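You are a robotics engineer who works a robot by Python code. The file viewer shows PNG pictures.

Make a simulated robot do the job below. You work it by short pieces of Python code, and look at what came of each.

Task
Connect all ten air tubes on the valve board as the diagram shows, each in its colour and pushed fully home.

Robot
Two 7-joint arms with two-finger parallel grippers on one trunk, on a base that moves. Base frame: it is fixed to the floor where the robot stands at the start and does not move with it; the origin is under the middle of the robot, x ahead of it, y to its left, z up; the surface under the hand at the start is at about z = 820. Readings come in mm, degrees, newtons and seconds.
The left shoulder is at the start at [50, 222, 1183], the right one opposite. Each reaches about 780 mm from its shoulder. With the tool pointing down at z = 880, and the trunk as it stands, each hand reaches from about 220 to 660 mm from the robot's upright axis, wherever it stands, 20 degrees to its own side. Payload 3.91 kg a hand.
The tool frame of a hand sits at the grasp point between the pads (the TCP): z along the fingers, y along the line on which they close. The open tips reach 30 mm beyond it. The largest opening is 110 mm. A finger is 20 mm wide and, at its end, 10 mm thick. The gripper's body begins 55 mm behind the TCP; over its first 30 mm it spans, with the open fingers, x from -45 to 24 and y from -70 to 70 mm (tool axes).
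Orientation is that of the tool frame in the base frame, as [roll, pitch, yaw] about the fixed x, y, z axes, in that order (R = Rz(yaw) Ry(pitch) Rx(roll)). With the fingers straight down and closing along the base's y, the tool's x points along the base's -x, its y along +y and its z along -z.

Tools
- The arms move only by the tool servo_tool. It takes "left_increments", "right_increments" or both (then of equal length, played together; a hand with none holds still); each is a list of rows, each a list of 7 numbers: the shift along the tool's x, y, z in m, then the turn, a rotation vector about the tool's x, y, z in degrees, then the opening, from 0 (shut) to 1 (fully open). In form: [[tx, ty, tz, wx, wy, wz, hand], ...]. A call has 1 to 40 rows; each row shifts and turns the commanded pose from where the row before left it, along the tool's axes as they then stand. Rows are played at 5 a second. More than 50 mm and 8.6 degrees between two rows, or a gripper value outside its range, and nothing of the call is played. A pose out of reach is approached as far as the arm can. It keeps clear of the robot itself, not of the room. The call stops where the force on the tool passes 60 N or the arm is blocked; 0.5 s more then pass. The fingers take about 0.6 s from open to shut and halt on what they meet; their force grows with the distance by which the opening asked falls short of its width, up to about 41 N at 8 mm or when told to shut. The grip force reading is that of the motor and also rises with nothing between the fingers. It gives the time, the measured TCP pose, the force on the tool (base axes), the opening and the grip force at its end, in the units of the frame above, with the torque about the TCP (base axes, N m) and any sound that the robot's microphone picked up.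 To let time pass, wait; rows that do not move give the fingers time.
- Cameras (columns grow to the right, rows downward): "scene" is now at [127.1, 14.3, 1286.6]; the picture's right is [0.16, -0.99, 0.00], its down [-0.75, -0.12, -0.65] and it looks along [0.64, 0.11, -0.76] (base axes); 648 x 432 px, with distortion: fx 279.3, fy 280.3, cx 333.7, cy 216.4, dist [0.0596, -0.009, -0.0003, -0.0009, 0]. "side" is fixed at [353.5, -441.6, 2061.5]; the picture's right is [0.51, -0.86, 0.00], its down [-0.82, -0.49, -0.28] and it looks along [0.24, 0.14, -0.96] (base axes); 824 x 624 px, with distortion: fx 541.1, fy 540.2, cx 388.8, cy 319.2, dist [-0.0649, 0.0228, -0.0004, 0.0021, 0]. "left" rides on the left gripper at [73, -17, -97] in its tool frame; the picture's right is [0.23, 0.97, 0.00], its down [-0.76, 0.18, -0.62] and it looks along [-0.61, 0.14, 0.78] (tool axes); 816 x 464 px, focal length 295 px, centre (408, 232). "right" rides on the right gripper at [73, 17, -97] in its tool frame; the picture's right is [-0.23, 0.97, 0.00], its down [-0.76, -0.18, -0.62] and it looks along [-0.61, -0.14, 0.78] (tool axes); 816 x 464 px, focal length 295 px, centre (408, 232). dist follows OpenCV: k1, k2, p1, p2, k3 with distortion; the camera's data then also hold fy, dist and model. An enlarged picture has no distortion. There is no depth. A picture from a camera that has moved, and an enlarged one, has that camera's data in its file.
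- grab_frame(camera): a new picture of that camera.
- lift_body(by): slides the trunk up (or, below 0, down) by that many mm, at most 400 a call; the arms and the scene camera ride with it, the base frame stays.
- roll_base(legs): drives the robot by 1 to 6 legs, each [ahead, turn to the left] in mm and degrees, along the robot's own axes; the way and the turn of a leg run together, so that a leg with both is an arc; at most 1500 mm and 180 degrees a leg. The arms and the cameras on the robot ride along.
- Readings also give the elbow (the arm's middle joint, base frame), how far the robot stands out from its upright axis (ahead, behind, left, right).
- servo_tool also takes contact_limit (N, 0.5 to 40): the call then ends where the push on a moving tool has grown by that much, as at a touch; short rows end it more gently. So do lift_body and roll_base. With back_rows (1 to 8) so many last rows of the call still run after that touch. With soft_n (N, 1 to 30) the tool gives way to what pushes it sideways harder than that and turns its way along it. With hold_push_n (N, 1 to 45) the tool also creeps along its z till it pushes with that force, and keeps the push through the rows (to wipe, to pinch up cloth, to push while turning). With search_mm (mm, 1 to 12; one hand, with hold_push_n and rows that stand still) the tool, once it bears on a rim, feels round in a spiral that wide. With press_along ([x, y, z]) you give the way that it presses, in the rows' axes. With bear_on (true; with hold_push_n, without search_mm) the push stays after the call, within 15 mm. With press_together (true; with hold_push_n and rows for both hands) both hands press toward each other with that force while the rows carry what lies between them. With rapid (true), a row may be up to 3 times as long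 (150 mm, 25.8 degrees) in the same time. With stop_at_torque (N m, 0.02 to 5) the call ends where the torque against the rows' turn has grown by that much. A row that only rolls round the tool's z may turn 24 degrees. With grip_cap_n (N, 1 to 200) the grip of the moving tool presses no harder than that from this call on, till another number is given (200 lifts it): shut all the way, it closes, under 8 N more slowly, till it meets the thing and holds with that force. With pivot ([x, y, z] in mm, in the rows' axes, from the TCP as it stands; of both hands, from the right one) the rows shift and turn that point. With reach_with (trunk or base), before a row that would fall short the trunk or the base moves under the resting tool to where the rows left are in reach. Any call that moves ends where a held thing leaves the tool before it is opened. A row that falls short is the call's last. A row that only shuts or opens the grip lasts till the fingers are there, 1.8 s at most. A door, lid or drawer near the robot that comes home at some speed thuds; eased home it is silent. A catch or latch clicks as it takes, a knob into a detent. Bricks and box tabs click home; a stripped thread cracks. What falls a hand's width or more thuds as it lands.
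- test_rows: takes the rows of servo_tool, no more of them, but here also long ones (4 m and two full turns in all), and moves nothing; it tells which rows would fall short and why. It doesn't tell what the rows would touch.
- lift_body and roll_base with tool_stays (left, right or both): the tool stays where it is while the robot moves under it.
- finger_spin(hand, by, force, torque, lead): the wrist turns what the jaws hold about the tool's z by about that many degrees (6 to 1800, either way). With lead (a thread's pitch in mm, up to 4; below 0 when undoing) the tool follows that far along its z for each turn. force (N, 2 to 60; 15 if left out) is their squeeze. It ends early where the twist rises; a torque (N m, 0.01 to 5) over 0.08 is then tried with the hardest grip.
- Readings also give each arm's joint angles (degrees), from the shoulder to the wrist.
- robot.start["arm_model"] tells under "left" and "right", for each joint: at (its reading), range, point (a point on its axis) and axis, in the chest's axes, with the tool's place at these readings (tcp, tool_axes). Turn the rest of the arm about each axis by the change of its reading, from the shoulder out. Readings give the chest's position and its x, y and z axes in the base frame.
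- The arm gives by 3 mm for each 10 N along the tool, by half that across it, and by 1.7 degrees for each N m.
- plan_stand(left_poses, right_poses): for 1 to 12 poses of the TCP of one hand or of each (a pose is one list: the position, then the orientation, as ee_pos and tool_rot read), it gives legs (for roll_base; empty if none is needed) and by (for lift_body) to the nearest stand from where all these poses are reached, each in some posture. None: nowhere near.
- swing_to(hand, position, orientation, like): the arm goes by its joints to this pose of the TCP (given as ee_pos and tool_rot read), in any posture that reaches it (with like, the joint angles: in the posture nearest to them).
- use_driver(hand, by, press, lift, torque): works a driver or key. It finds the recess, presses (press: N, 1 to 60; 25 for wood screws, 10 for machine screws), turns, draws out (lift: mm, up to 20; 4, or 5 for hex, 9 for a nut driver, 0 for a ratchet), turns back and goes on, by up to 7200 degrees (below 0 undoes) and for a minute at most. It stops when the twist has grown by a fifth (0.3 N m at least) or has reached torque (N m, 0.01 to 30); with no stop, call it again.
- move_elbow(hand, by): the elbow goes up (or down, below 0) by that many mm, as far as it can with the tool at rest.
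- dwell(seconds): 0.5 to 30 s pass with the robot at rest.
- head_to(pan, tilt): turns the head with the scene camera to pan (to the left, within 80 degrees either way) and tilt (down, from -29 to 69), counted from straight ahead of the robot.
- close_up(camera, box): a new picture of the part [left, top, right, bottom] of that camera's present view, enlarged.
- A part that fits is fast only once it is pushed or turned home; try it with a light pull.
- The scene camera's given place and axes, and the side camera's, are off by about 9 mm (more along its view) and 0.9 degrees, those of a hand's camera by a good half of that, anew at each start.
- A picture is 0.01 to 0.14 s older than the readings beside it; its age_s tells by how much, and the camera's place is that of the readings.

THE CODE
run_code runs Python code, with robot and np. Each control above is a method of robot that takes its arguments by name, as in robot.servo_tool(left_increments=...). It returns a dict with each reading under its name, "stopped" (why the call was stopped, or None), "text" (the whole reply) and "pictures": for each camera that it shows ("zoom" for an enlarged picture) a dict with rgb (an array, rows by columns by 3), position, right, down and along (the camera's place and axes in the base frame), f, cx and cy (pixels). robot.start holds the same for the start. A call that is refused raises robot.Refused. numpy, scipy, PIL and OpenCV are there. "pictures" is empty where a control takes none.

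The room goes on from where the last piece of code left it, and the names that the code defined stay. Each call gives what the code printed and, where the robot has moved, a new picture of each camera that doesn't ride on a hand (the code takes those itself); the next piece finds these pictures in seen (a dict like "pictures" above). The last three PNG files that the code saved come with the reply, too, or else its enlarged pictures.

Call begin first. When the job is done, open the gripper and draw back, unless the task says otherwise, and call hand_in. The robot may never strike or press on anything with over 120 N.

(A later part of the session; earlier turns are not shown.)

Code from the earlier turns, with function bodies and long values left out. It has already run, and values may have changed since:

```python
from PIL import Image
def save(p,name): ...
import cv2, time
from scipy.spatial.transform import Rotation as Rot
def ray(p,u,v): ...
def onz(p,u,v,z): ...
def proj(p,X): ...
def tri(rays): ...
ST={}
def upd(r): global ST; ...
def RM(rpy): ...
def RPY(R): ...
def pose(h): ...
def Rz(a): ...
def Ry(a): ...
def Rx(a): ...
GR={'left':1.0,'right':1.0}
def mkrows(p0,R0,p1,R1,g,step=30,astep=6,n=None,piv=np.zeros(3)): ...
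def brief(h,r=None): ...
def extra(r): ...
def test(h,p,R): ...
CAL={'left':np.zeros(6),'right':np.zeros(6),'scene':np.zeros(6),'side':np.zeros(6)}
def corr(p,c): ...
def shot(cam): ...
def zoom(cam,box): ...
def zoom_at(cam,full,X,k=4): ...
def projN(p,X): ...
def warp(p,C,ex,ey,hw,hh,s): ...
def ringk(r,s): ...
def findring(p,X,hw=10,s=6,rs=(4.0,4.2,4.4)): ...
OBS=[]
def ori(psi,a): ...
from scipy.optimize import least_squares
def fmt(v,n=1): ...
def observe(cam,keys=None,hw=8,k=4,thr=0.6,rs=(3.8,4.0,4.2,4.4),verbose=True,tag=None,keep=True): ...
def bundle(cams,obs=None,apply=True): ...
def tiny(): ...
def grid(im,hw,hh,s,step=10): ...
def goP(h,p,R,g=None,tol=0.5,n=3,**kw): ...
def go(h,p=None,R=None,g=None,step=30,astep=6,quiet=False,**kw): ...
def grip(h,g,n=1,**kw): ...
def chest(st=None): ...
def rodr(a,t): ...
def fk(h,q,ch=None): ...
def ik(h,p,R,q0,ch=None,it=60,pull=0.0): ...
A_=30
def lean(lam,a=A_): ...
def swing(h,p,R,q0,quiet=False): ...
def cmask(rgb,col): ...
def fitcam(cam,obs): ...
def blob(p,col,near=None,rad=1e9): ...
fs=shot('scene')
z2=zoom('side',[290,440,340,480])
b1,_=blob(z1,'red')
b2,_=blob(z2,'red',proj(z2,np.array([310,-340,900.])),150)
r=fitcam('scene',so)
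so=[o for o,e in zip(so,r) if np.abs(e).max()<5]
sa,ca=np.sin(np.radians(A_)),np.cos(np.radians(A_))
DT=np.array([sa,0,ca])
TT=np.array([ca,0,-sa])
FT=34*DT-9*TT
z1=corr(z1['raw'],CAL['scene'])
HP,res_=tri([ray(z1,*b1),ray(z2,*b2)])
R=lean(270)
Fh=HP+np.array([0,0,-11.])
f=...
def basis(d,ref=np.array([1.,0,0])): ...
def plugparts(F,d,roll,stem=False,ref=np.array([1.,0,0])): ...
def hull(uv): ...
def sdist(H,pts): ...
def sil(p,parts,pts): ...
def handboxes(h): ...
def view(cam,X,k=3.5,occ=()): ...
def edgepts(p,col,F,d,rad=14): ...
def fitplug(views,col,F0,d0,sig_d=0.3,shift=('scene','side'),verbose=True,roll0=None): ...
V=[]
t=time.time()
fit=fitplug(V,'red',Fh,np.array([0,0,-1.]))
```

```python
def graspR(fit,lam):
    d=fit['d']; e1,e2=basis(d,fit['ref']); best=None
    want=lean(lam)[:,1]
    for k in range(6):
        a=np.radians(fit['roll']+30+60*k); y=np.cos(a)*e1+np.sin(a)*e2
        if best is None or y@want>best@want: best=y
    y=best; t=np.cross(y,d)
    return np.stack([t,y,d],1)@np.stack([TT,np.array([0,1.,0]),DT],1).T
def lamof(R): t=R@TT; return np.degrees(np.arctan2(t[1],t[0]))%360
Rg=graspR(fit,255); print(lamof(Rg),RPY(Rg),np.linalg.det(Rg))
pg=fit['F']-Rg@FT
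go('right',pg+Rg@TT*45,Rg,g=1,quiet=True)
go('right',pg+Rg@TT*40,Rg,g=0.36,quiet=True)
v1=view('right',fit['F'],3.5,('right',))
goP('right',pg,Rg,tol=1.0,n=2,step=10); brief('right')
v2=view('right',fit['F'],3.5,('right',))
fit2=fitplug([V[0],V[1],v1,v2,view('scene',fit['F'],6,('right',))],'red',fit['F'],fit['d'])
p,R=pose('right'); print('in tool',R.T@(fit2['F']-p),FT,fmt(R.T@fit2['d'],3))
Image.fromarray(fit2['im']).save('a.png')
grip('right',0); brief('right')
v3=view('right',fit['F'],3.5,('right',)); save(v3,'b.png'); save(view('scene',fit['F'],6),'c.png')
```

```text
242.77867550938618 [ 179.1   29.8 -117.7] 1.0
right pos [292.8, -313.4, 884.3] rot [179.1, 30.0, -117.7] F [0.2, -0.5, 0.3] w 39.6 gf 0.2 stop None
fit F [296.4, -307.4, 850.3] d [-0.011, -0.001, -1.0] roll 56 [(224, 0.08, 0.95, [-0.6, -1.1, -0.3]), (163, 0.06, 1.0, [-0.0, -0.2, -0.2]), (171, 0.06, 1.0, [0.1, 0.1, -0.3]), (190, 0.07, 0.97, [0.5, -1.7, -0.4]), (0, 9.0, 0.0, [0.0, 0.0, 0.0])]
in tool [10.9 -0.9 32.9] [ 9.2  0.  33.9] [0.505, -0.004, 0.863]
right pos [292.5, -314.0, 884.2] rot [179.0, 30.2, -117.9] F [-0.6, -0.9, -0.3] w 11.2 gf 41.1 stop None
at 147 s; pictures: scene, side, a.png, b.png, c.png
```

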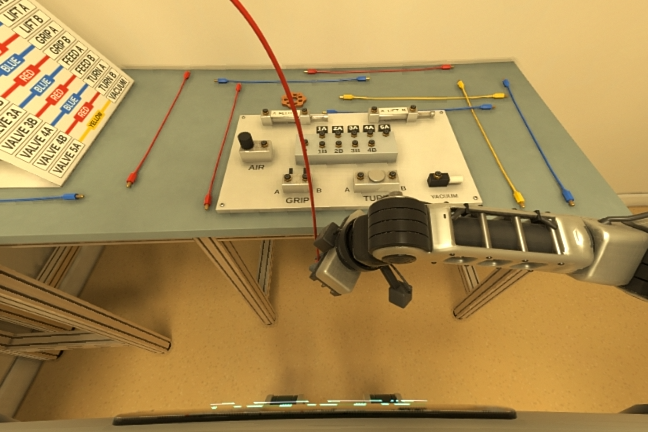

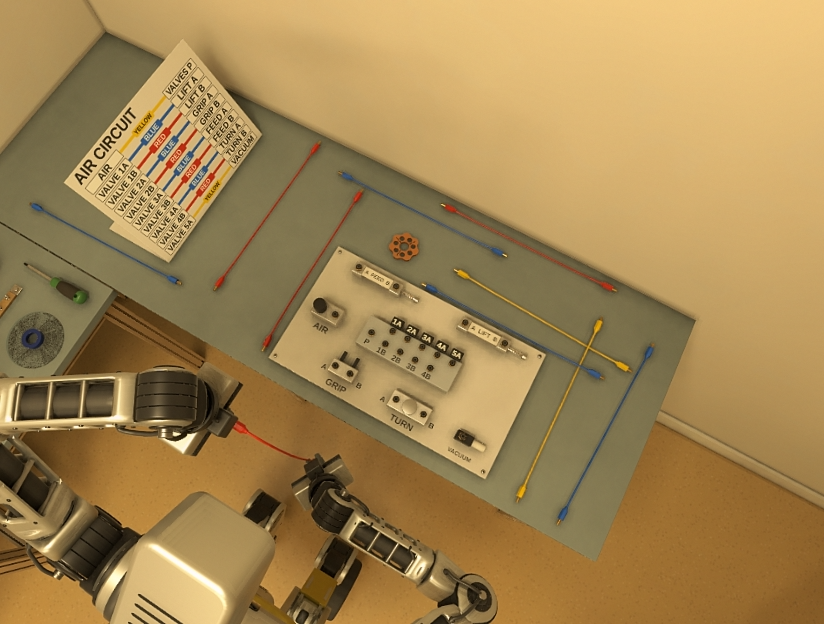

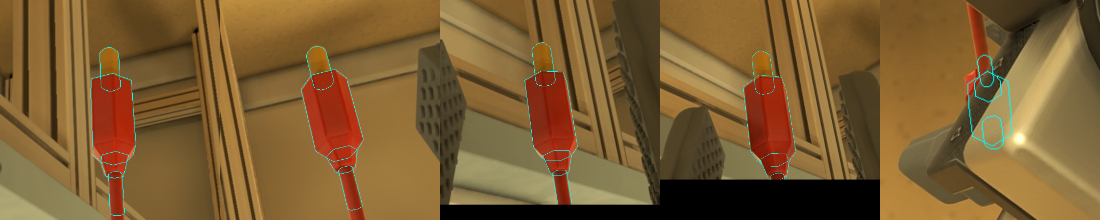

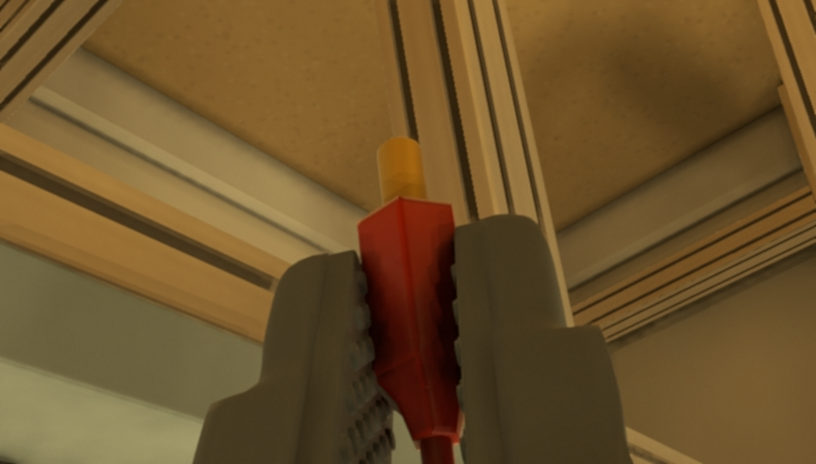

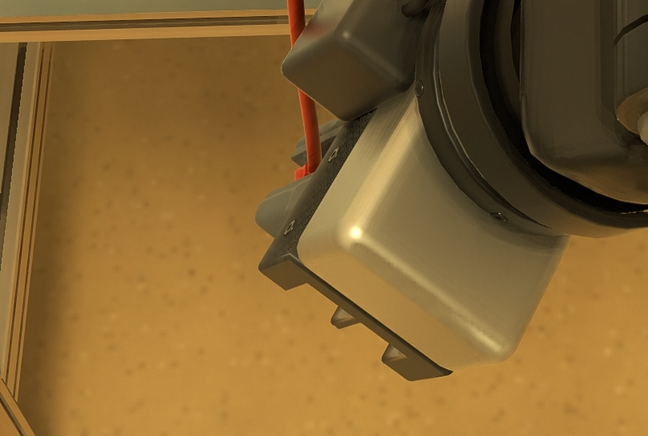

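```python
def go2(pl,Rl,pr,Rr,step=20,astep=4,quiet=False,**kw):
    L=pose('left');Rr0=pose('right')
    n=max(len(mkrows(*L,pl,Rl,0,step,astep)),len(mkrows(*Rr0,pr,Rr,0,step,astep)))
    a=mkrows(*L,pl,Rl,GR['left'],n=n); b=mkrows(*Rr0,pr,Rr,GR['right'],n=n)
    for i in range(0,n,40):
        r=upd(robot.servo_tool(left_increments=a[i:i+40],right_increments=b[i:i+40],**kw))
        if r['stopped']: break
    bad=np.linalg.norm(pose('left')[0]-pl)>6 or np.linalg.norm(pose('right')[0]-pr)>6
    if not quiet or r['stopped'] or bad: brief('left');brief('right');extra(r)
    return r
GRASP={}
def inhand(h,col,F0=None,d0=None,extra_views=(),verbose=True):
    p,R=pose(h); F0=FT if F0 is None else F0; d0=DT if d0 is None else d0
    Fw=p+R@F0; v=view(h,Fw,5,(h,))
    for B in v['occ']: pass
    fit=fitplug([v]+list(extra_views),col,Fw,R@d0,sig_d=0.03,verbose=False)
    Ft=R.T@(fit['F']-p); dt=R.T@fit['d']
    if verbose: print('inhand',h,fmt(Ft),fmt(dt,3),'a=%.1f'%np.degrees(np.arctan2(dt[0],dt[2])),fit['q'])
    return Ft,dt,fit['im']
p,R=pose('right'); GRASP['right']=(R.T@(fit2['F']-p),R.T@fit2['d']); print(GRASP)
Ft,dt,im=inhand('right','red',*GRASP['right'])
go2([300,-170,1010],ori(270,0),[300,-440,1150],ori(90,0))
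Image.fromarray(im).save('a.png')
robot.head_to(pan=0,tilt=45)
```

```text
{'right': (array([10.4, -0.9, 33.1]), array([ 0.5, -0. ,  0.9]))}
inhand right [11.1, 0.3, 35.5] [0.648, 0.322, 0.69] a=43.2 [(175, 0.27, 0.71, [-0.0, 0.0, -1.1])]
left pos [302.2, -170.4, 1011.3] rot [179.7, 0.1, 89.8] F [0.2, -0.6, -0.6] w 4.2 gf 40.6 stop None
right pos [299.3, -442.2, 1152.4] rot [179.9, -0.1, -90.3] F [0.1, -0.6, 0.2] w 11.2 gf 40.9 stop None
  >> left joints allow a turn about the tool's z of: [340.0, -10.0] | right joints allow a turn about the tool's z of: [220.0, -170.0]
at 158 s; pictures: scene, side, a.png
```

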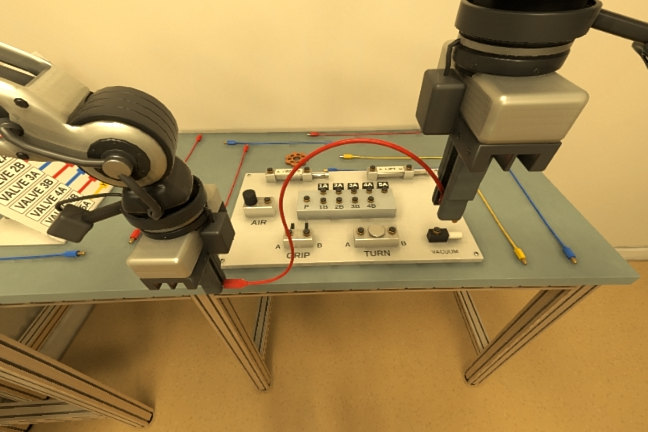

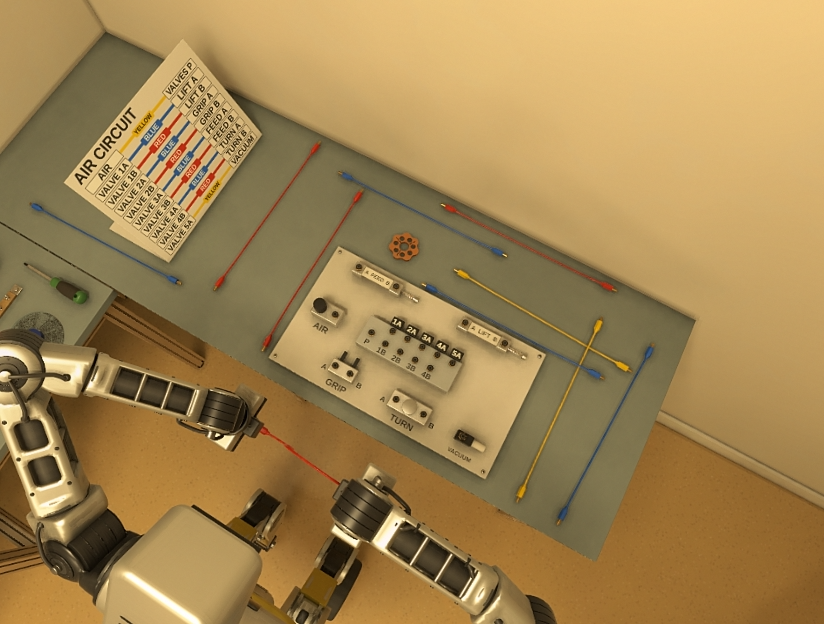

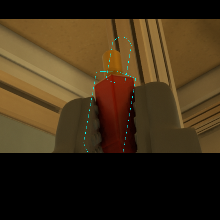

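```python
grip('left',0.4)
go('left',[300,-90,1040],quiet=True)
swing('left',[320,-80,1040],lean(100),[72,70,-70,120,105,-70,-30])
def overlay(v,F,d,roll=30,ref=None,hw=30,size=330,c=None,ports=()):
    im=v['rgb'].copy(); sc=v['f']/((F-v['position'])@v['along'])
    cc=projN(v,F-5*d if c is None else c); k=size/2/(hw*sc); M=np.array([[k,0,size/2-cc[0]*k],[0,k,size/2-cc[1]*k]])
    im=cv2.warpAffine(im,M,(size,size),flags=cv2.INTER_AREA if k<1 else cv2.INTER_CUBIC)
    T=lambda uv:(np.round((uv*k+M[:,2])*16)).astype(np.int32)
    P=plugparts(F,d,roll,True,np.array([1.,0,0]) if ref is None else ref)
    for Q in (P[0],P[3]): cv2.polylines(im,[T(hull(projN(v,Q)))],True,(0,255,255),1,cv2.LINE_AA,4)
    for X in ports:
        a=np.linspace(0,2*np.pi,24); cv2.polylines(im,[T(projN(v,X+4*np.stack([np.cos(a),np.sin(a),0*a],1)))],True,(0,255,0),1,cv2.LINE_AA,4)
    return im
def held(h):
    p,R=pose(h); return p+R@GRASP[h][0],R@GRASP[h][1],R[:,1]
GRASP['right'][0][1]=0; GRASP['right'][1][1]=0
F_,d_,y_=held('right')
ims=[overlay(view('right',F_,5),F_,d_,30,y_),overlay(view('scene',F_,6),F_,d_,30,y_),overlay(view('left',F_,6),F_,d_,30,y_)]
Image.fromarray(np.hstack(ims)).save('a.png')
```

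```text
ik [72.0, 84.0, -67.0, 126.0, 110.0, -71.0, -41.0] 0.1 [75.0, 189.0, 1181.0]
left pos [319.5, -80.2, 1037.8] rot [179.9, 30.0, 99.8] F [-0.9, 0.4, -0.4] w 44.2 gf 0.0 stop None
[83.9, 84.0, -78.5, 126.0, 111.7, -71.4, -40.9]
at 166 s; pictures: scene, side, a.png
```

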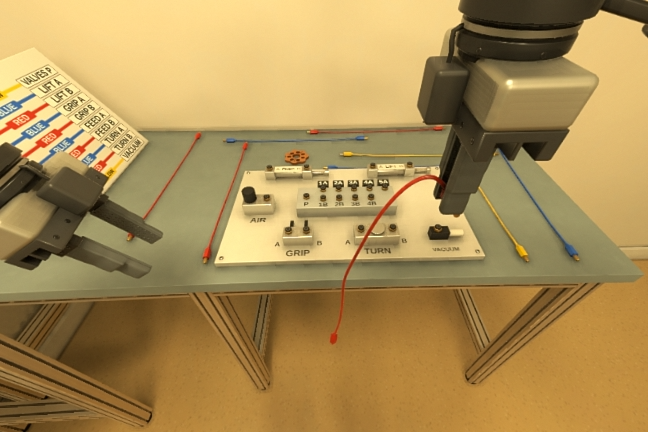

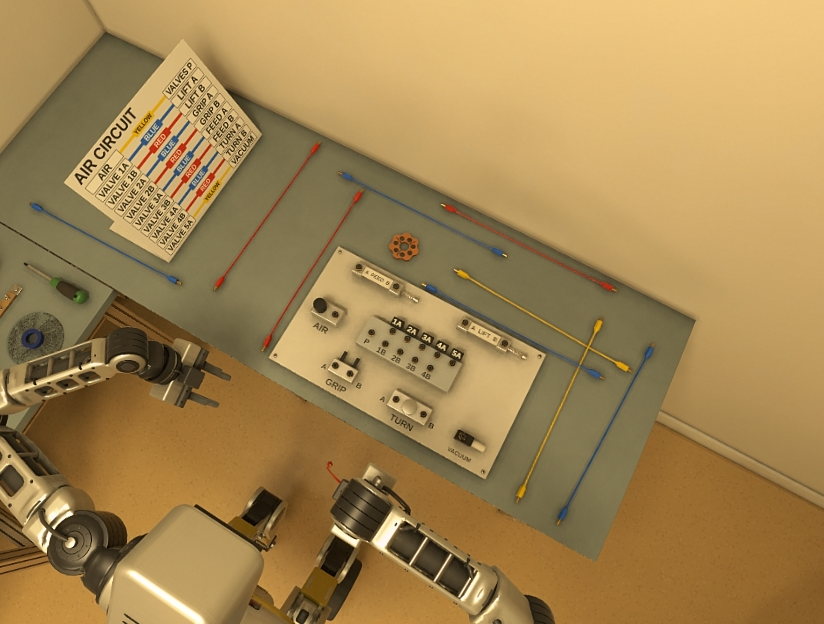

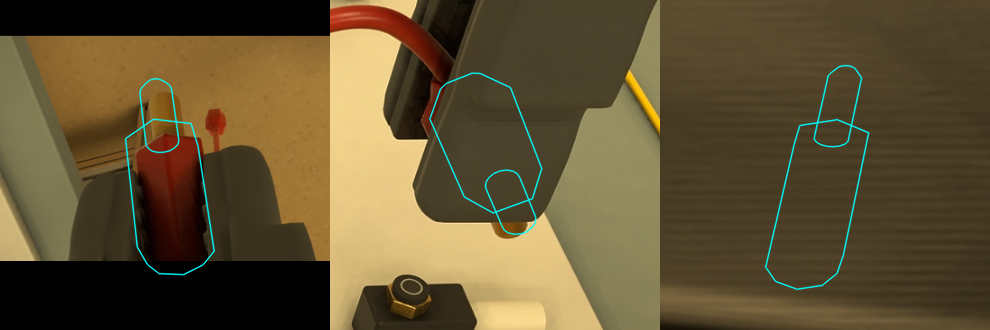

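```python
def rob(r,c): return np.sign(r)*c*np.sqrt(np.log1p((r/c)**2))
def fitplug(views,col,F0,d0,sig_d=0.3,sig_F=100,sh_hand=0.3,verbose=True,dil=-0.25,rolls=(0,20,40)):
    F0=np.array(F0,float); d0=np.array(d0,float); F=F0.copy(); d=d0.copy(); roll=0; e1,e2=basis(d0); ref=e1
    stem=(col=='yellow')
    for it,rad in enumerate((16,11)):
        E=[edgepts(p,col,F,d,rad) for p in views]
        if it==0: E=[(pts[::3],sc) for pts,sc in E]
        def unpack(x):
            dd=d0+x[3]*e1+x[4]*e2; return x[:3],dd/np.linalg.norm(dd),x[5]
        def res(x):
            F_,d_,r_=unpack(x); parts=plugparts(F_,d_,r_,stem,ref); out=[]
            for i,(p,(pts,sc)) in enumerate(zip(views,E)):
                ex=x[6+3*i:9+3*i]; sh=2.5 if p.get('cam') in('scene','side') else sh_hand
                if len(pts): out.append(rob(sil(p,parts,pts+ex[:2]*sc)/sc-ex[2],0.3 if it else 1.5))
                out.append(np.array([ex[0]*0.5/sh,ex[1]*0.5/sh,(ex[2]-dil)*5]))
            out.append(x[3:5]*0.5/sig_d); out.append((x[:3]-F0)*0.5/sig_F)
            return np.concatenate(out)
        best=None
        for r0 in (rolls if it==0 else (roll,)):
            x0=np.r_[F,(d/(d@d0))@e1,(d/(d@d0))@e2,r0,np.tile([0,0,dil],len(views))]
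            s=least_squares(res,x0,x_scale=np.r_[1,1,1,.05,.05,10,np.ones(3*len(views))],max_nfev=30,ftol=1e-4)
            if best is None or s.cost<best.cost: best=s
        F,d,roll=unpack(best.x)
    parts=plugparts(F,d,roll,True,ref); ims=[]; q=[]
    for i,(p,(pts,sc)) in enumerate(zip(views,E)):
        ex=best.x[6+3*i:9+3*i]
        e=np.abs(sil(p,parts[:4 if stem else 3],pts+ex[:2]*sc)/sc-ex[2]) if len(pts) else np.array([9.])
        q.append((len(pts),round(float((e<0.5).mean()),2),fmt(ex,1)))
        ims.append(overlay(p,F,d,roll,ref,hw=30,size=200,c=F-10*d))
    if verbose: print('fit F',fmt(F),'d',fmt(d,3),'roll',round(roll%60),q)
    return dict(F=F,d=d,roll=roll,im=np.hstack(ims),q=q,ref=ref)
pg_=np.array([292.8,-313.4,884.3]); Rg_=RM([179.1,30.0,-117.7])
for vs in ([V[0],V[1]],[v1],[v2]):
    f_=fitplug(vs,'red',fit['F'],fit['d']); print('  tool',Rg_.T@(f_['F']-pg_),fmt(Rg_.T@f_['d'],3))
go('right',[310,-400,1150],ori(130,0),quiet=True)
F_,d_,y_=held('right')
go('left',[290,-230,1130],lean(100,50),g=1,quiet=True)
upd(robot.dwell(seconds=1))
vl=view('left',F_,6); vr=view('right',F_,5)
Image.fromarray(np.hstack([overlay(vl,F_,d_,30,y_,size=450),overlay(vr,F_,d_,30,y_,size=450)])).save('a.png')
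```

```text
fit F [296.2, -306.5, 850.6] d [-0.012, 0.006, -1.0] roll 57 [(224, 0.96, [-0.1, -0.4, -0.3]), (163, 1.0, [0.1, 0.4, -0.2])]
  tool [10.2 -0.4 33. ] [0.5, 0.0, 0.866]
fit F [296.9, -306.8, 849.7] d [-0.025, -0.026, -0.999] roll 54 [(168, 1.0, [0.0, 0.0, -0.3])]
  tool [10.6 -1.1 33.8] [0.53, -0.003, 0.848]
fit F [298.5, -305.8, 850.7] d [0.005, 0.01, -1.0] roll 57 [(190, 0.97, [0.0, 0.0, -0.2])]
  tool [ 8.7 -2.1 33.8] [0.49, -0.014, 0.872]
at 174 s; pictures: scene, side, a.png
```

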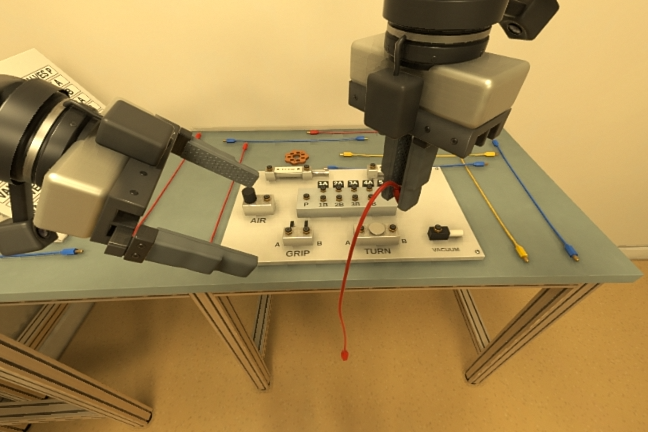

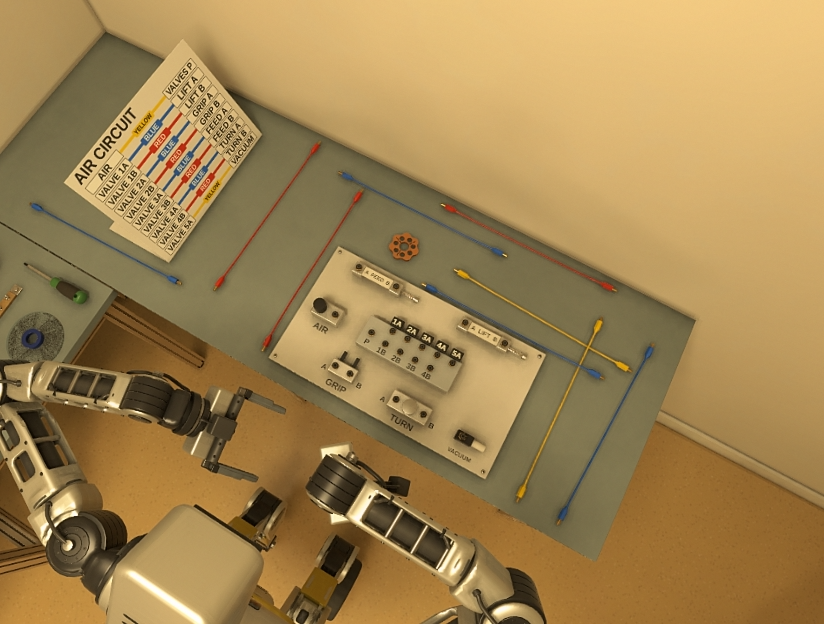

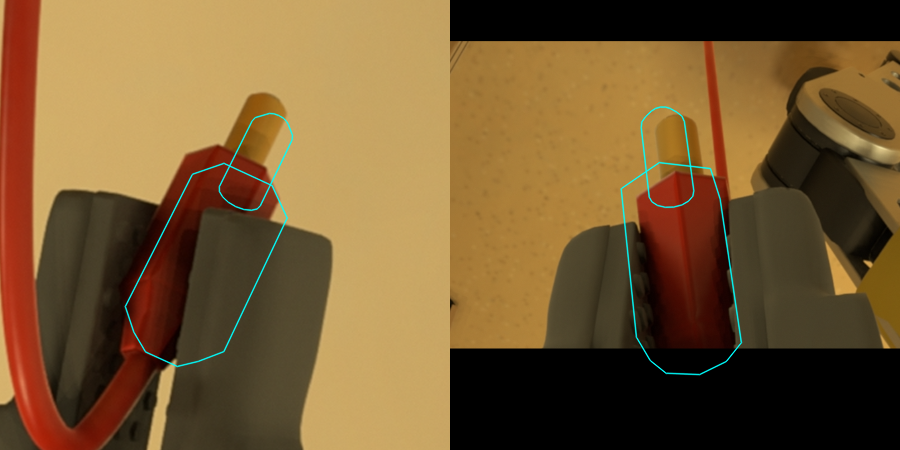

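```python
def camR(p):
    Rc=np.stack([p['right'],p['down'],p['along']],1); U,_,Vt=np.linalg.svd(Rc); return U@Vt
for i in range(5):
    for h in ('left','right'):
        p,R=pose(h); c=robot.grab_frame(camera=h)['pictures'][h]
        print(h,p,fmt(R.T@(c['position']-p),2),fmt(R.T@c['along'],4),fmt(R.T@c['right'],4))
    if i%2==0: upd(robot.dwell(seconds=0.5))
    else: go('left',pose('left')[0]+[0,10,0],quiet=True)
print(vr['raw']['position'], vr['raw']['along'])
tiny()
```

```text
left [ 290.3 -228.4 1132.4] [72.94, -17.75, -94.99] [-0.607, 0.1408, 0.7822] [0.226, 0.9741, 0.0001]
right [ 309.2 -397.5 1151. ] [73.56, 17.12, -96.08] [-0.6081, -0.137, 0.782] [-0.2244, 0.9744, -0.0038]
left [ 290.2 -228.3 1132.4] [72.87, -17.67, -94.9] [-0.6069, 0.1408, 0.7823] [0.226, 0.9741, 0.0]
right [ 309.2 -397.5 1151. ] [73.56, 17.12, -96.08] [-0.608, -0.1369, 0.782] [-0.2244, 0.9744, -0.0038]
left [ 288.3 -219.  1131.1] [72.53, -15.56, -95.74] [-0.6069, 0.1428, 0.7817] [0.2283, 0.9736, -0.0006]
right [ 309.2 -397.5 1150.9] [73.56, 17.12, -96.18] [-0.6081, -0.137, 0.7819] [-0.2243, 0.9745, -0.0038]
left [ 288.1 -218.9 1131.1] [72.45, -15.48, -95.66] [-0.6067, 0.1429, 0.7819] [0.2278, 0.9737, -0.0011]
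right [ 309.2 -397.4 1151. ] [73.57, 17.26, -96.08] [-0.608, -0.1369, 0.782] [-0.2243, 0.9745, -0.0038]
left [ 289.1 -208.7 1132.2] [73.63, -16.88, -95.09] [-0.6053, 0.1419, 0.7833] [0.2281, 0.9736, 0.0]
right [ 309.  -397.2 1151.1] [73.53, 17.25, -96.08] [-0.6077, -0.1379, 0.7821] [-0.2259, 0.9741, -0.0037]
[ 343.9 -465.4 1246.5] [-0.3  0.6 -0.8]
at 177 s; pictures: scene, side, t.png
```

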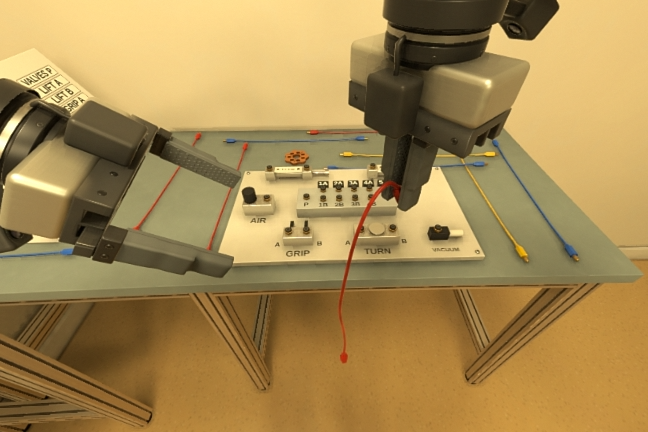

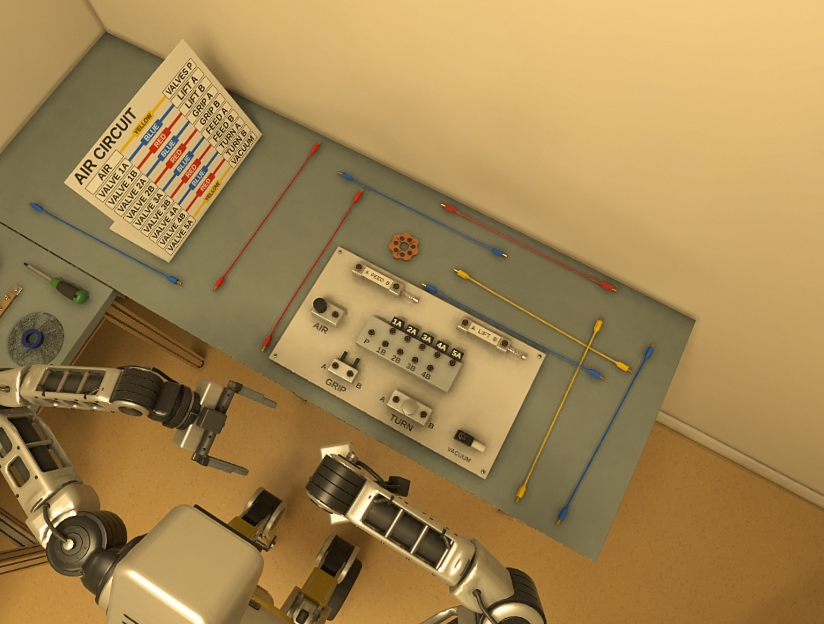

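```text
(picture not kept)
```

```python
MOUNT={}
for h,sg in(('left',-1),('right',1)):
    al=np.array([-0.607,-0.142*sg,0.782]); al/=np.linalg.norm(al); rt=np.array([al[1],-al[0],0]); rt/=np.linalg.norm(rt)
    MOUNT[h]=(np.array([73,17.*sg,-97]),np.stack([rt,np.cross(al,rt),al],1))
def toolof(h,p):
    p=p.get('raw',p); R=camR(p)@MOUNT[h][1].T; return np.array(p['position'])-R@MOUNT[h][0],R
TP={}
def tpose(h):
    p,R=toolof(h,robot.grab_frame(camera=h)['pictures'][h]); TP[h]=(p,R,ST['time']); return p.copy(),R
def pose(h):
    if h in TP and TP[h][2]==ST['time']: return TP[h][0].copy(),TP[h][1]
    return np.array(ST[h+'_ee_pos'],float),RM(ST[h+'_tool_rot'])
p0,R0=tpose('left'); t=time.time()
for dx in [1,1,1,1,-1,-1,-1,-1,-1,-1,1,1,0,10,-10]:
    r=upd(robot.servo_tool(left_increments=[[0,dx/1000,0,0,0,0,1]])); a=pose('left')[0]; b,Rb=tpose('left'); print(dx,fmt(R0.T@(a-p0)),fmt(R0.T@(b-p0)),fmt(np.degrees(Rot.from_matrix(R0.T@Rb).as_rotvec()),2))
print(time.time()-t); tiny()
```

```text
1 [-0.5, 0.7, -0.2] [-1.5, 0.5, 1.2] [0.01, 0.02, 0.01]
1 [0.2, 2.3, -0.8] [-0.8, 1.6, -0.2] [0.02, 0.12, 0.04]
1 [-1.4, 1.8, -1.1] [-0.5, 2.6, -1.6] [0.05, -0.03, 0.12]
1 [-1.4, 4.0, -0.5] [-1.0, 3.5, -0.4] [0.04, 0.05, 0.04]
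-1 [-1.0, 2.5, -0.5] [-0.8, 2.9, -0.5] [-0.03, -0.11, 0.05]
-1 [-1.1, 2.5, -0.6] [-0.9, 2.9, -0.4] [-0.04, -0.11, 0.05]
-1 [0.1, 1.8, -0.9] [0.0, 2.0, -0.1] [-0.05, -0.1, 0.02]
-1 [-0.6, 0.3, -0.5] [-0.9, 1.6, -0.4] [-0.05, -0.05, 0.04]
-1 [-0.6, 0.1, -1.4] [-0.5, -0.3, -1.1] [-0.02, 0.05, 0.06]
-1 [-0.3, -0.3, -1.0] [-1.8, -1.2, 0.6] [-0.02, 0.06, 0.01]
1 [-1.6, -0.2, -0.7] [-0.6, -1.4, 0.9] [-0.0, 0.04, 0.05]
1 [0.9, 0.6, -1.7] [0.9, 0.3, 0.2] [0.02, 0.04, 0.05]
0 [0.9, 0.6, -1.8] [0.9, 0.3, 0.2] [0.01, 0.04, 0.05]
10 [-0.9, 11.2, 0.3] [0.9, 9.6, 0.6] [0.09, 0.02, 0.07]
-10 [0.6, 1.1, -0.3] [-0.8, -0.4, -0.3] [0.03, 0.04, 0.05]
20.415222644805908
at 183 s; pictures: scene, side, t.png
```

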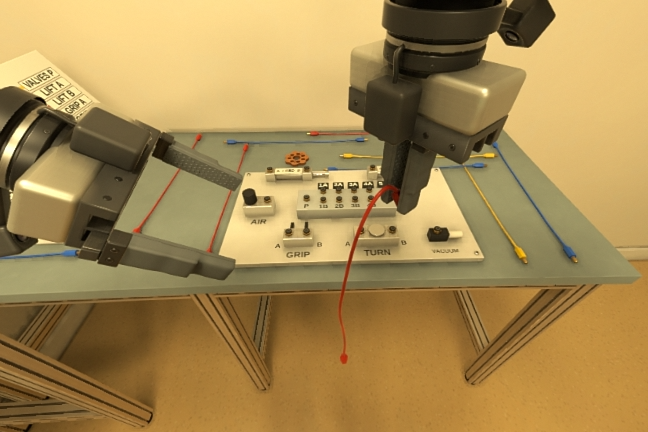

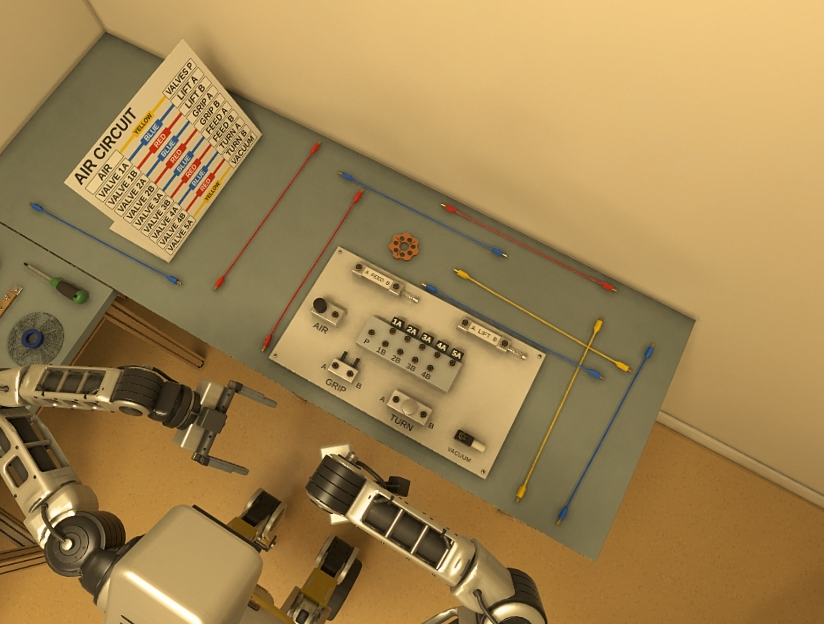

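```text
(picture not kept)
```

```python
EST={}
def meas(h,p,R,src):
    e=EST[h]
    last=e.get(src)
    if last is not None and np.linalg.norm(last-p)<0.25 and not e.get('moved_'+src): return
    e[src]=p.copy(); e['moved_'+src]=False
    if np.linalg.norm(p-e['p'])>4: e['v']=100.
    k=e['v']/(e['v']+0.4); e['p']=e['p']+k*(p-e['p']); e['v']*=1-k
    kr=max(k,0.3); e['R']=e['R']@Rot.from_rotvec(kr*Rot.from_matrix(e['R'].T@R).as_rotvec()).as_matrix()
def upd(r,rows=None,reset=False):
    global ST
    if 'left_ee_pos' not in r: return r
    ST=dict(r)
    for h in('left','right'):
        p,R=np.array(r[h+'_ee_pos'],float),RM(r[h+'_tool_rot'])
        if h not in EST or reset: EST[h]=dict(p=p.copy(),R=R,v=100.)
        e=EST[h]
        if rows and h in rows:
            dist=0
            for w in rows[h]:
                e['p']=e['p']+e['R']@np.array(w[:3])*1000; e['R']=e['R']@Rot.from_rotvec(np.radians(w[3:6])).as_matrix(); dist+=np.linalg.norm(w[:3])*1000+2*np.linalg.norm(w[3:6])
            if dist>0: e['v']+=(0.1+0.008*dist)**2; e['moved_ee']=e['moved_cam']=dist>1.5
            if r['stopped']: e['v']=100.
        meas(h,p,R,'ee')
    return r
def pose(h): return EST[h]['p'].copy(),EST[h]['R'].copy()
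def servo(left=None,right=None,**kw):
    rows={h:v for h,v in(('left',left),('right',right)) if v is not None}
    r=robot.servo_tool(**{h+'_increments':v for h,v in rows.items()},**kw)
    special=any(k in kw for k in('hold_push_n','soft_n','search_mm','reach_with'))
    if special:
        for h in rows: EST[h]['v']=100.
    return upd(r,rows)
def fixcam(cam,p):
    if cam in('left','right'):
        meas(cam,*toolof(cam,p),'cam'); P,R=pose(cam); p=dict(p)
        p['position']=P+R@MOUNT[cam][0]; p['right'],p['down'],p['along']=(R@MOUNT[cam][1]).T
    q=corr(p,CAL[cam]); q['cam']=cam; return q
def shot(cam): return fixcam(cam,robot.grab_frame(camera=cam)['pictures'][cam])
def zoom(cam,box): return fixcam(cam,robot.close_up(camera=cam,box=[int(round(b)) for b in box])['pictures']['zoom'])
def go(h,p=None,R=None,g=None,step=30,astep=6,quiet=True,**kw):
    p0,R0=pose(h)
    p=p0 if p is None else np.array(p,float)
    if R is None:R=R0
    if g is not None: GR[h]=g
    rows=mkrows(p0,R0,p,R,GR[h],step,astep)
    for i in range(0,len(rows),40):
        r=servo(**{h:rows[i:i+40]},**kw)
        if r['stopped']: break
    if not quiet or r['stopped'] or np.linalg.norm(pose(h)[0]-p)>5: brief(h); extra(r)
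    return r
def go2(pl,Rl,pr,Rr,step=20,astep=4,quiet=True,**kw):
    L=pose('left');Rr0=pose('right')
    n=max(len(mkrows(*L,pl,Rl,0,step,astep)),len(mkrows(*Rr0,pr,Rr,0,step,astep)))
    a=mkrows(*L,pl,Rl,GR['left'],n=n); b=mkrows(*Rr0,pr,Rr,GR['right'],n=n)
    for i in range(0,n,40):
        r=servo(a[i:i+40],b[i:i+40],**kw)
        if r['stopped']: break
    bad=np.linalg.norm(pose('left')[0]-pl)>5 or np.linalg.norm(pose('right')[0]-pr)>5
    if not quiet or r['stopped'] or bad: brief('left');brief('right');extra(r)
    return r
def grip(h,g,n=1,**kw):
    GR[h]=g; return servo(**{h:[[0,0,0,0,0,0,g]]*n},**kw)
def swing(h,p,R,q0,quiet=False):
    q,e,el=ik(h,np.array(p,float),R,q0)
    if not quiet: print('ik',fmt(q,0),round(e,1),fmt(el,0))
    r=upd(robot.swing_to(hand=h,position=[float(x) for x in p],orientation=[float(x) for x in RPY(R)],like=[float(x) for x in q]),reset=True)
    if not quiet or r['stopped']: brief(h); print(ST[h+'_joint angles']); extra(r)
    return r
def drive(legs,**kw):
    r=upd(robot.roll_base(legs=[[float(a),float(b)] for a,b in legs],**kw),reset=True); print('base',ST['robot x, y, heading'],r['stopped']); return r
def wait(s): return upd(robot.dwell(seconds=s))
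def head(pan,tilt): return upd(robot.head_to(pan=float(pan),tilt=float(tilt)))
def extra(r):
    keys=('time','left_','right_','trunk travel','robot x','stands out','chest ','head pan','left joints allow','right joints allow')
    s=[l for l in r['text'].split('\n') if not l.startswith(keys)]
    if s: print('  >>',' | '.join(s))
wait(0.5)
f_=fitplug([v2],'red',fit['F'],fit['d']); p,R=toolof('right',v2); Ft=R.T@(f_['F']-p); dt=R.T@f_['d']; print(Ft,fmt(dt,3))
Ft[1]=0; dt[1]=0; GRASP['right']=(Ft,dt/np.linalg.norm(dt))
shot('right'); F_,d_,y_=held('right')
vl=view('left',F_,6); vr=view('right',F_,5)
Image.fromarray(np.hstack([overlay(vl,F_,d_,30,y_,size=400),overlay(vr,F_,d_,30,y_,size=400)])).save('a.png')
```

```text
fit F [298.5, -305.8, 850.7] d [0.005, 0.01, -1.0] roll 57 [(190, 0.97, [0.0, 0.0, -0.2])]
[ 8.6 -2.3 34.1] [0.492, -0.013, 0.87]
at 184 s; pictures: scene, side, a.png
```

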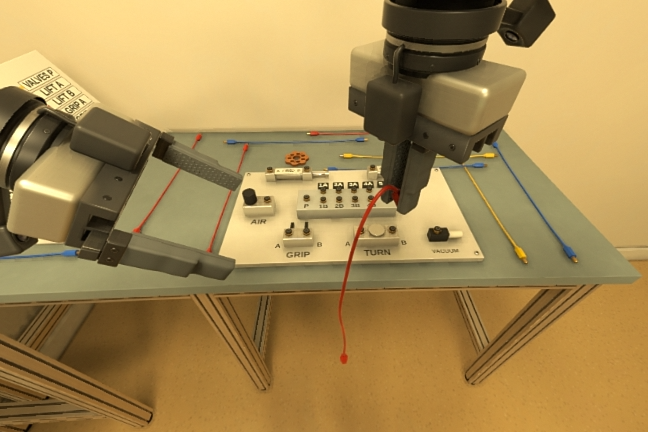

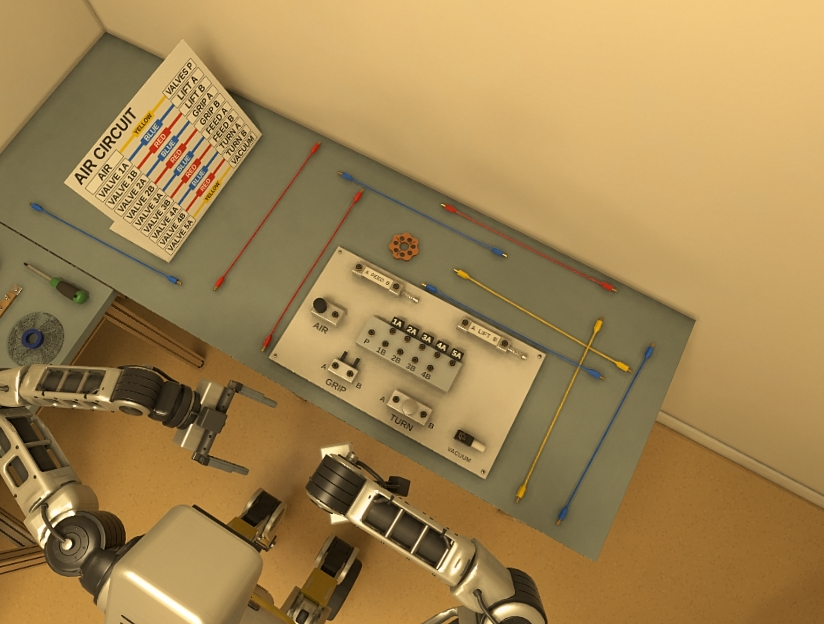

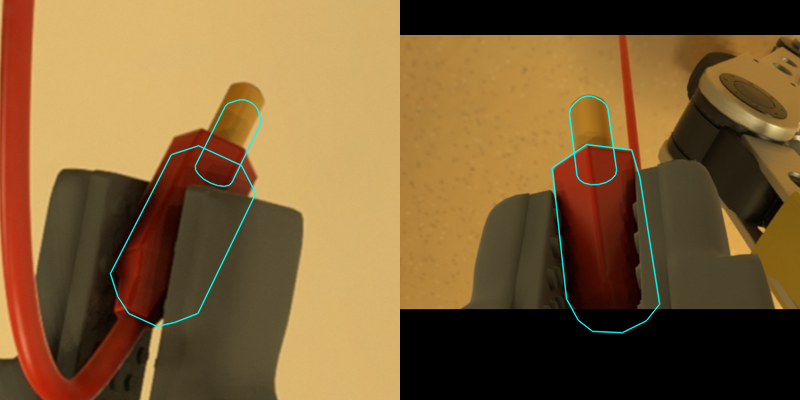

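```python
DOWN=np.array([0,0,-1.])
def locate(h,col,guess,lam,k=3):
    R=lean(lam); t=R@TT; y=R[:,1]; guess=np.array(guess,float)
    go(h,guess+t*100+[0,0,35]-R@FT,R,g=1); wait(1.5)
    fs=shot('scene'); zs=zoom_at('scene',fs,guess,3); bs,_=blob(zs,col,proj(zs,guess),170)
    fh=shot(h); bh,_=blob(fh,col,proj(fh,guess),90)
    X,e=tri([ray(zs,*bs),ray(fh,*bh)]); print('blob',fmt(X),fmt(e))
    if max(e)>5 or np.linalg.norm(X-guess)>70:
        save(zs,'a.png'); save(fh,'b.png'); raise RuntimeError('blob doubtful')
    F=X+[0,0,-10]; V=[]
    for s in(-1,1):
        go(h,F+t*48+y*38*s+[0,0,30]-R@FT,R); V.append(view(h,F-10*DOWN,3.5,(h,)))
    return fitplug(V,col,F,DOWN,sig_d=0.15)
def take(h,col,fit,lam):
    Rg=graspR(fit,lam); pg=fit['F']-Rg@FT; t=Rg@TT
    go(h,pg+t*42,Rg,g=1); go(h,pg+t*40,Rg,g=0.36); go(h,pg,Rg,step=10)
    for i in range(3):
        v=view(h,fit['F']-10*fit['d'],4,(h,)); f2=fitplug([v],col,fit['F'],fit['d'],sig_d=0.03,sig_F=1.0,rolls=(fit['roll'],),verbose=False)
        p,R=pose(h); Ft=R.T@(f2['F']-p); dt=R.T@f2['d']; print('pre',fmt(Ft),fmt(dt,3),f2['q'])
        if f2['q'][0][1]<0.75 or f2['q'][0][0]<60:
            Image.fromarray(f2['im']).save('a.png'); raise RuntimeError('bad fit')
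        e=Ft-FT
        if np.linalg.norm(e)<1.6 or i==2: break
        go(h,p+R@e,R)
    grip(h,0); Ft[1]=0; dt[1]=0; GRASP[h]=(Ft,dt/np.linalg.norm(dt))
    print('lam',round(lamof(R)),'width',ST[h+'_gripper_width'],'gf',ST[h+'_grip_force'])
    F_,d_,y_=held(h); v=view(h,F_,5); F_,d_,y_=held(h)
    return np.hstack([f2['im'],overlay(v,F_,d_,30,y_,size=200,hw=22)])
go('right',[300,-440,1200],ori(90,0),step=15,astep=3)
fitL=locate('left','red',[300,-320,880],95)
Image.fromarray(fitL['im']).save('a.png')
```

```text
blob [292.4, -368.1, 822.1] [0.5, 0.5]
Traceback (most recent call last):
  File "code31", line 31, in <module>
    fitL=locate('left','red',[300,-320,880],95)
  File "code31", line 10, in locate
    save(zs,'a.png'); save(fh,'b.png'); raise RuntimeError('blob doubtful')
                                        ^^^^^^^^^^^^^^^^^^^^^^^^^^^^^^^^^^^
RuntimeError: blob doubtful
at 190 s; pictures: scene, side, a.png, b.png
```

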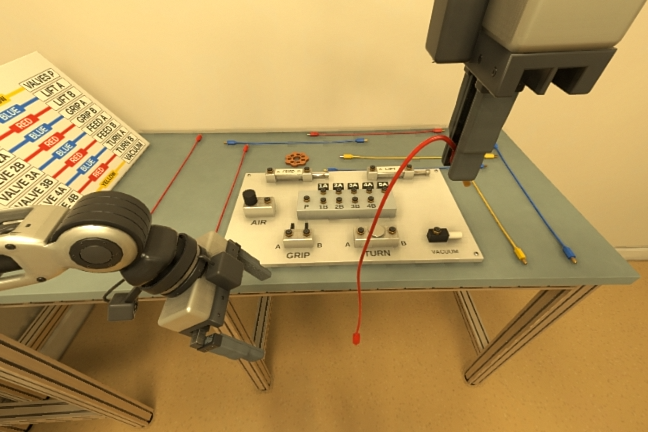

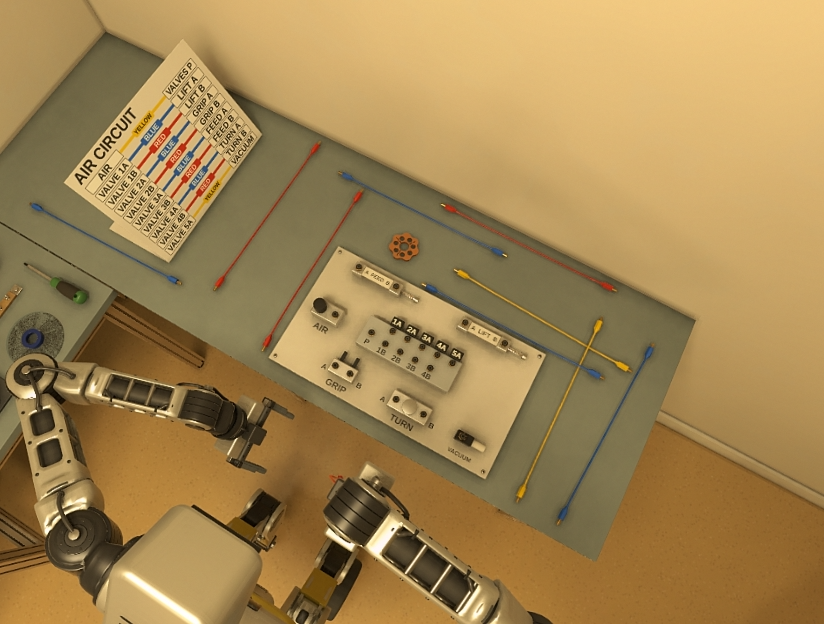

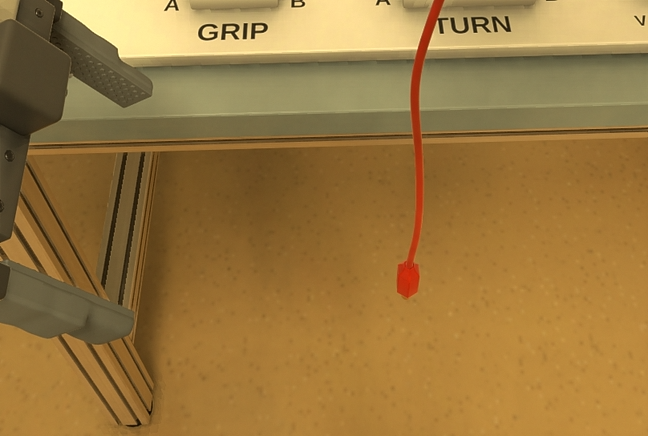

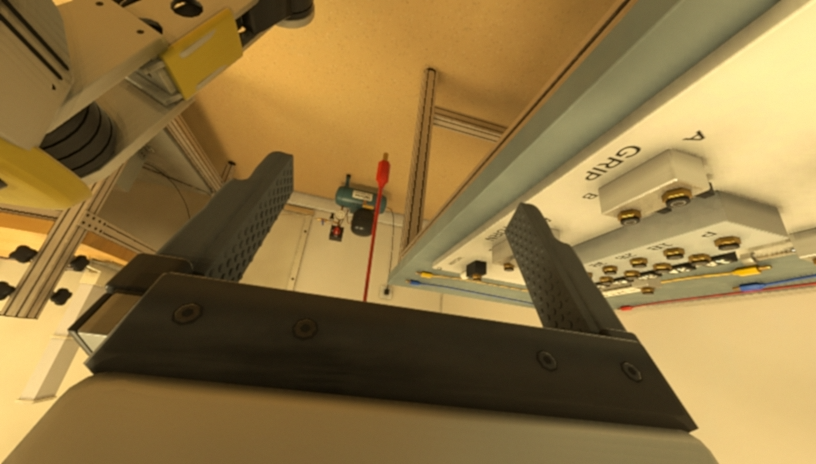

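```python
fitL=locate('left','red',[292,-368,822],95)
im=take('left','red',fitL,95)
Image.fromarray(np.hstack([fitL['im'],im])).save('a.png')
```

```text
blob [292.7, -368.2, 822.0] [0.3, 0.3]
fit F [292.4, -368.2, 809.9] d [-0.026, 0.001, -1.0] roll 0 [(204, 0.98, [-0.0, 0.7, -0.3]), (205, 1.0, [0.0, -0.7, -0.2])]
pre [8.2, 0.6, 33.1] [0.501, 0.007, 0.865] [(162, 0.93, [-0.1, -0.1, -0.3])]
lam 120 width 10.8 gf 40.9
at 200 s; pictures: scene, side, a.png
```

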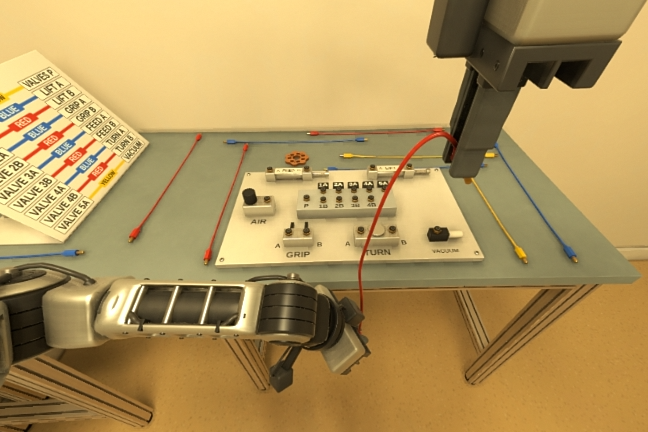

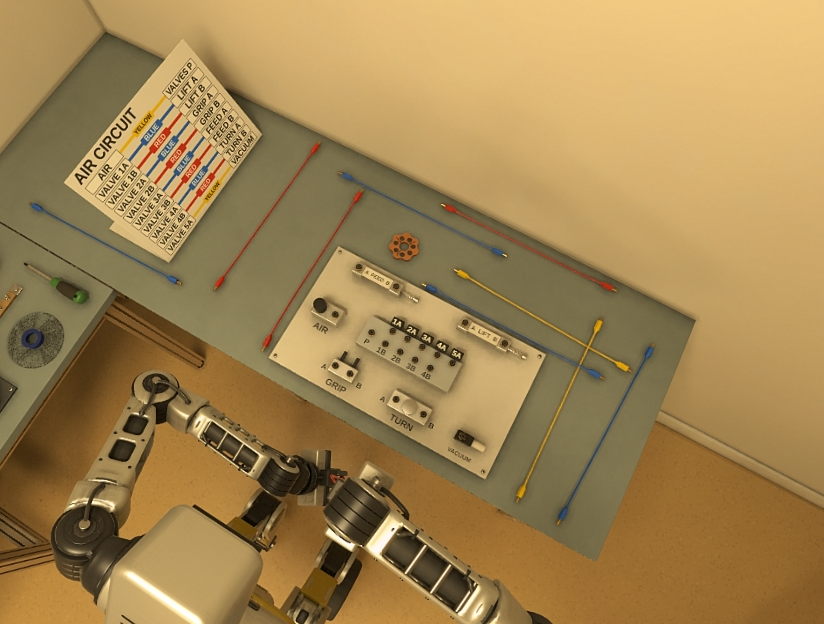

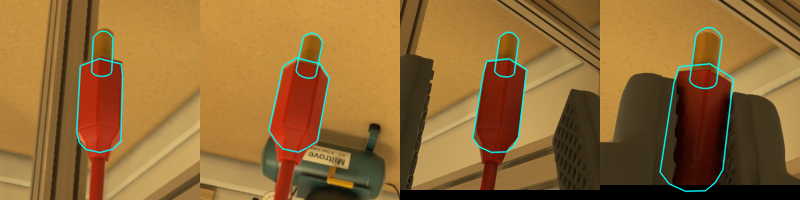

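```python
def place(h,F,lam):
    Ft,dt=GRASP[h]; a=np.degrees(np.arctan2(dt[0],dt[2])); R=lean(lam,a)
    return np.array(F,float)-R@Ft,R
go2(*place('left',[340,-230,1020],115),*place('right',[370,-460,1020],275),step=15,astep=3)
wait(2); save(shot('scene'),'a.png'); print(ST['chest position'],ST['trunk travel left (down, up)'])
drive([[190,0]]); print(ST['stands out'])
head(0,50)
```

```text
[-20.5, -328.5, 1185.6] [-427.0, 56.0]
base [173.4, -324.8, 0.5] None
[452.0, 293.0, 523.0, 529.0]
at 209 s; pictures: scene, side, a.png
```

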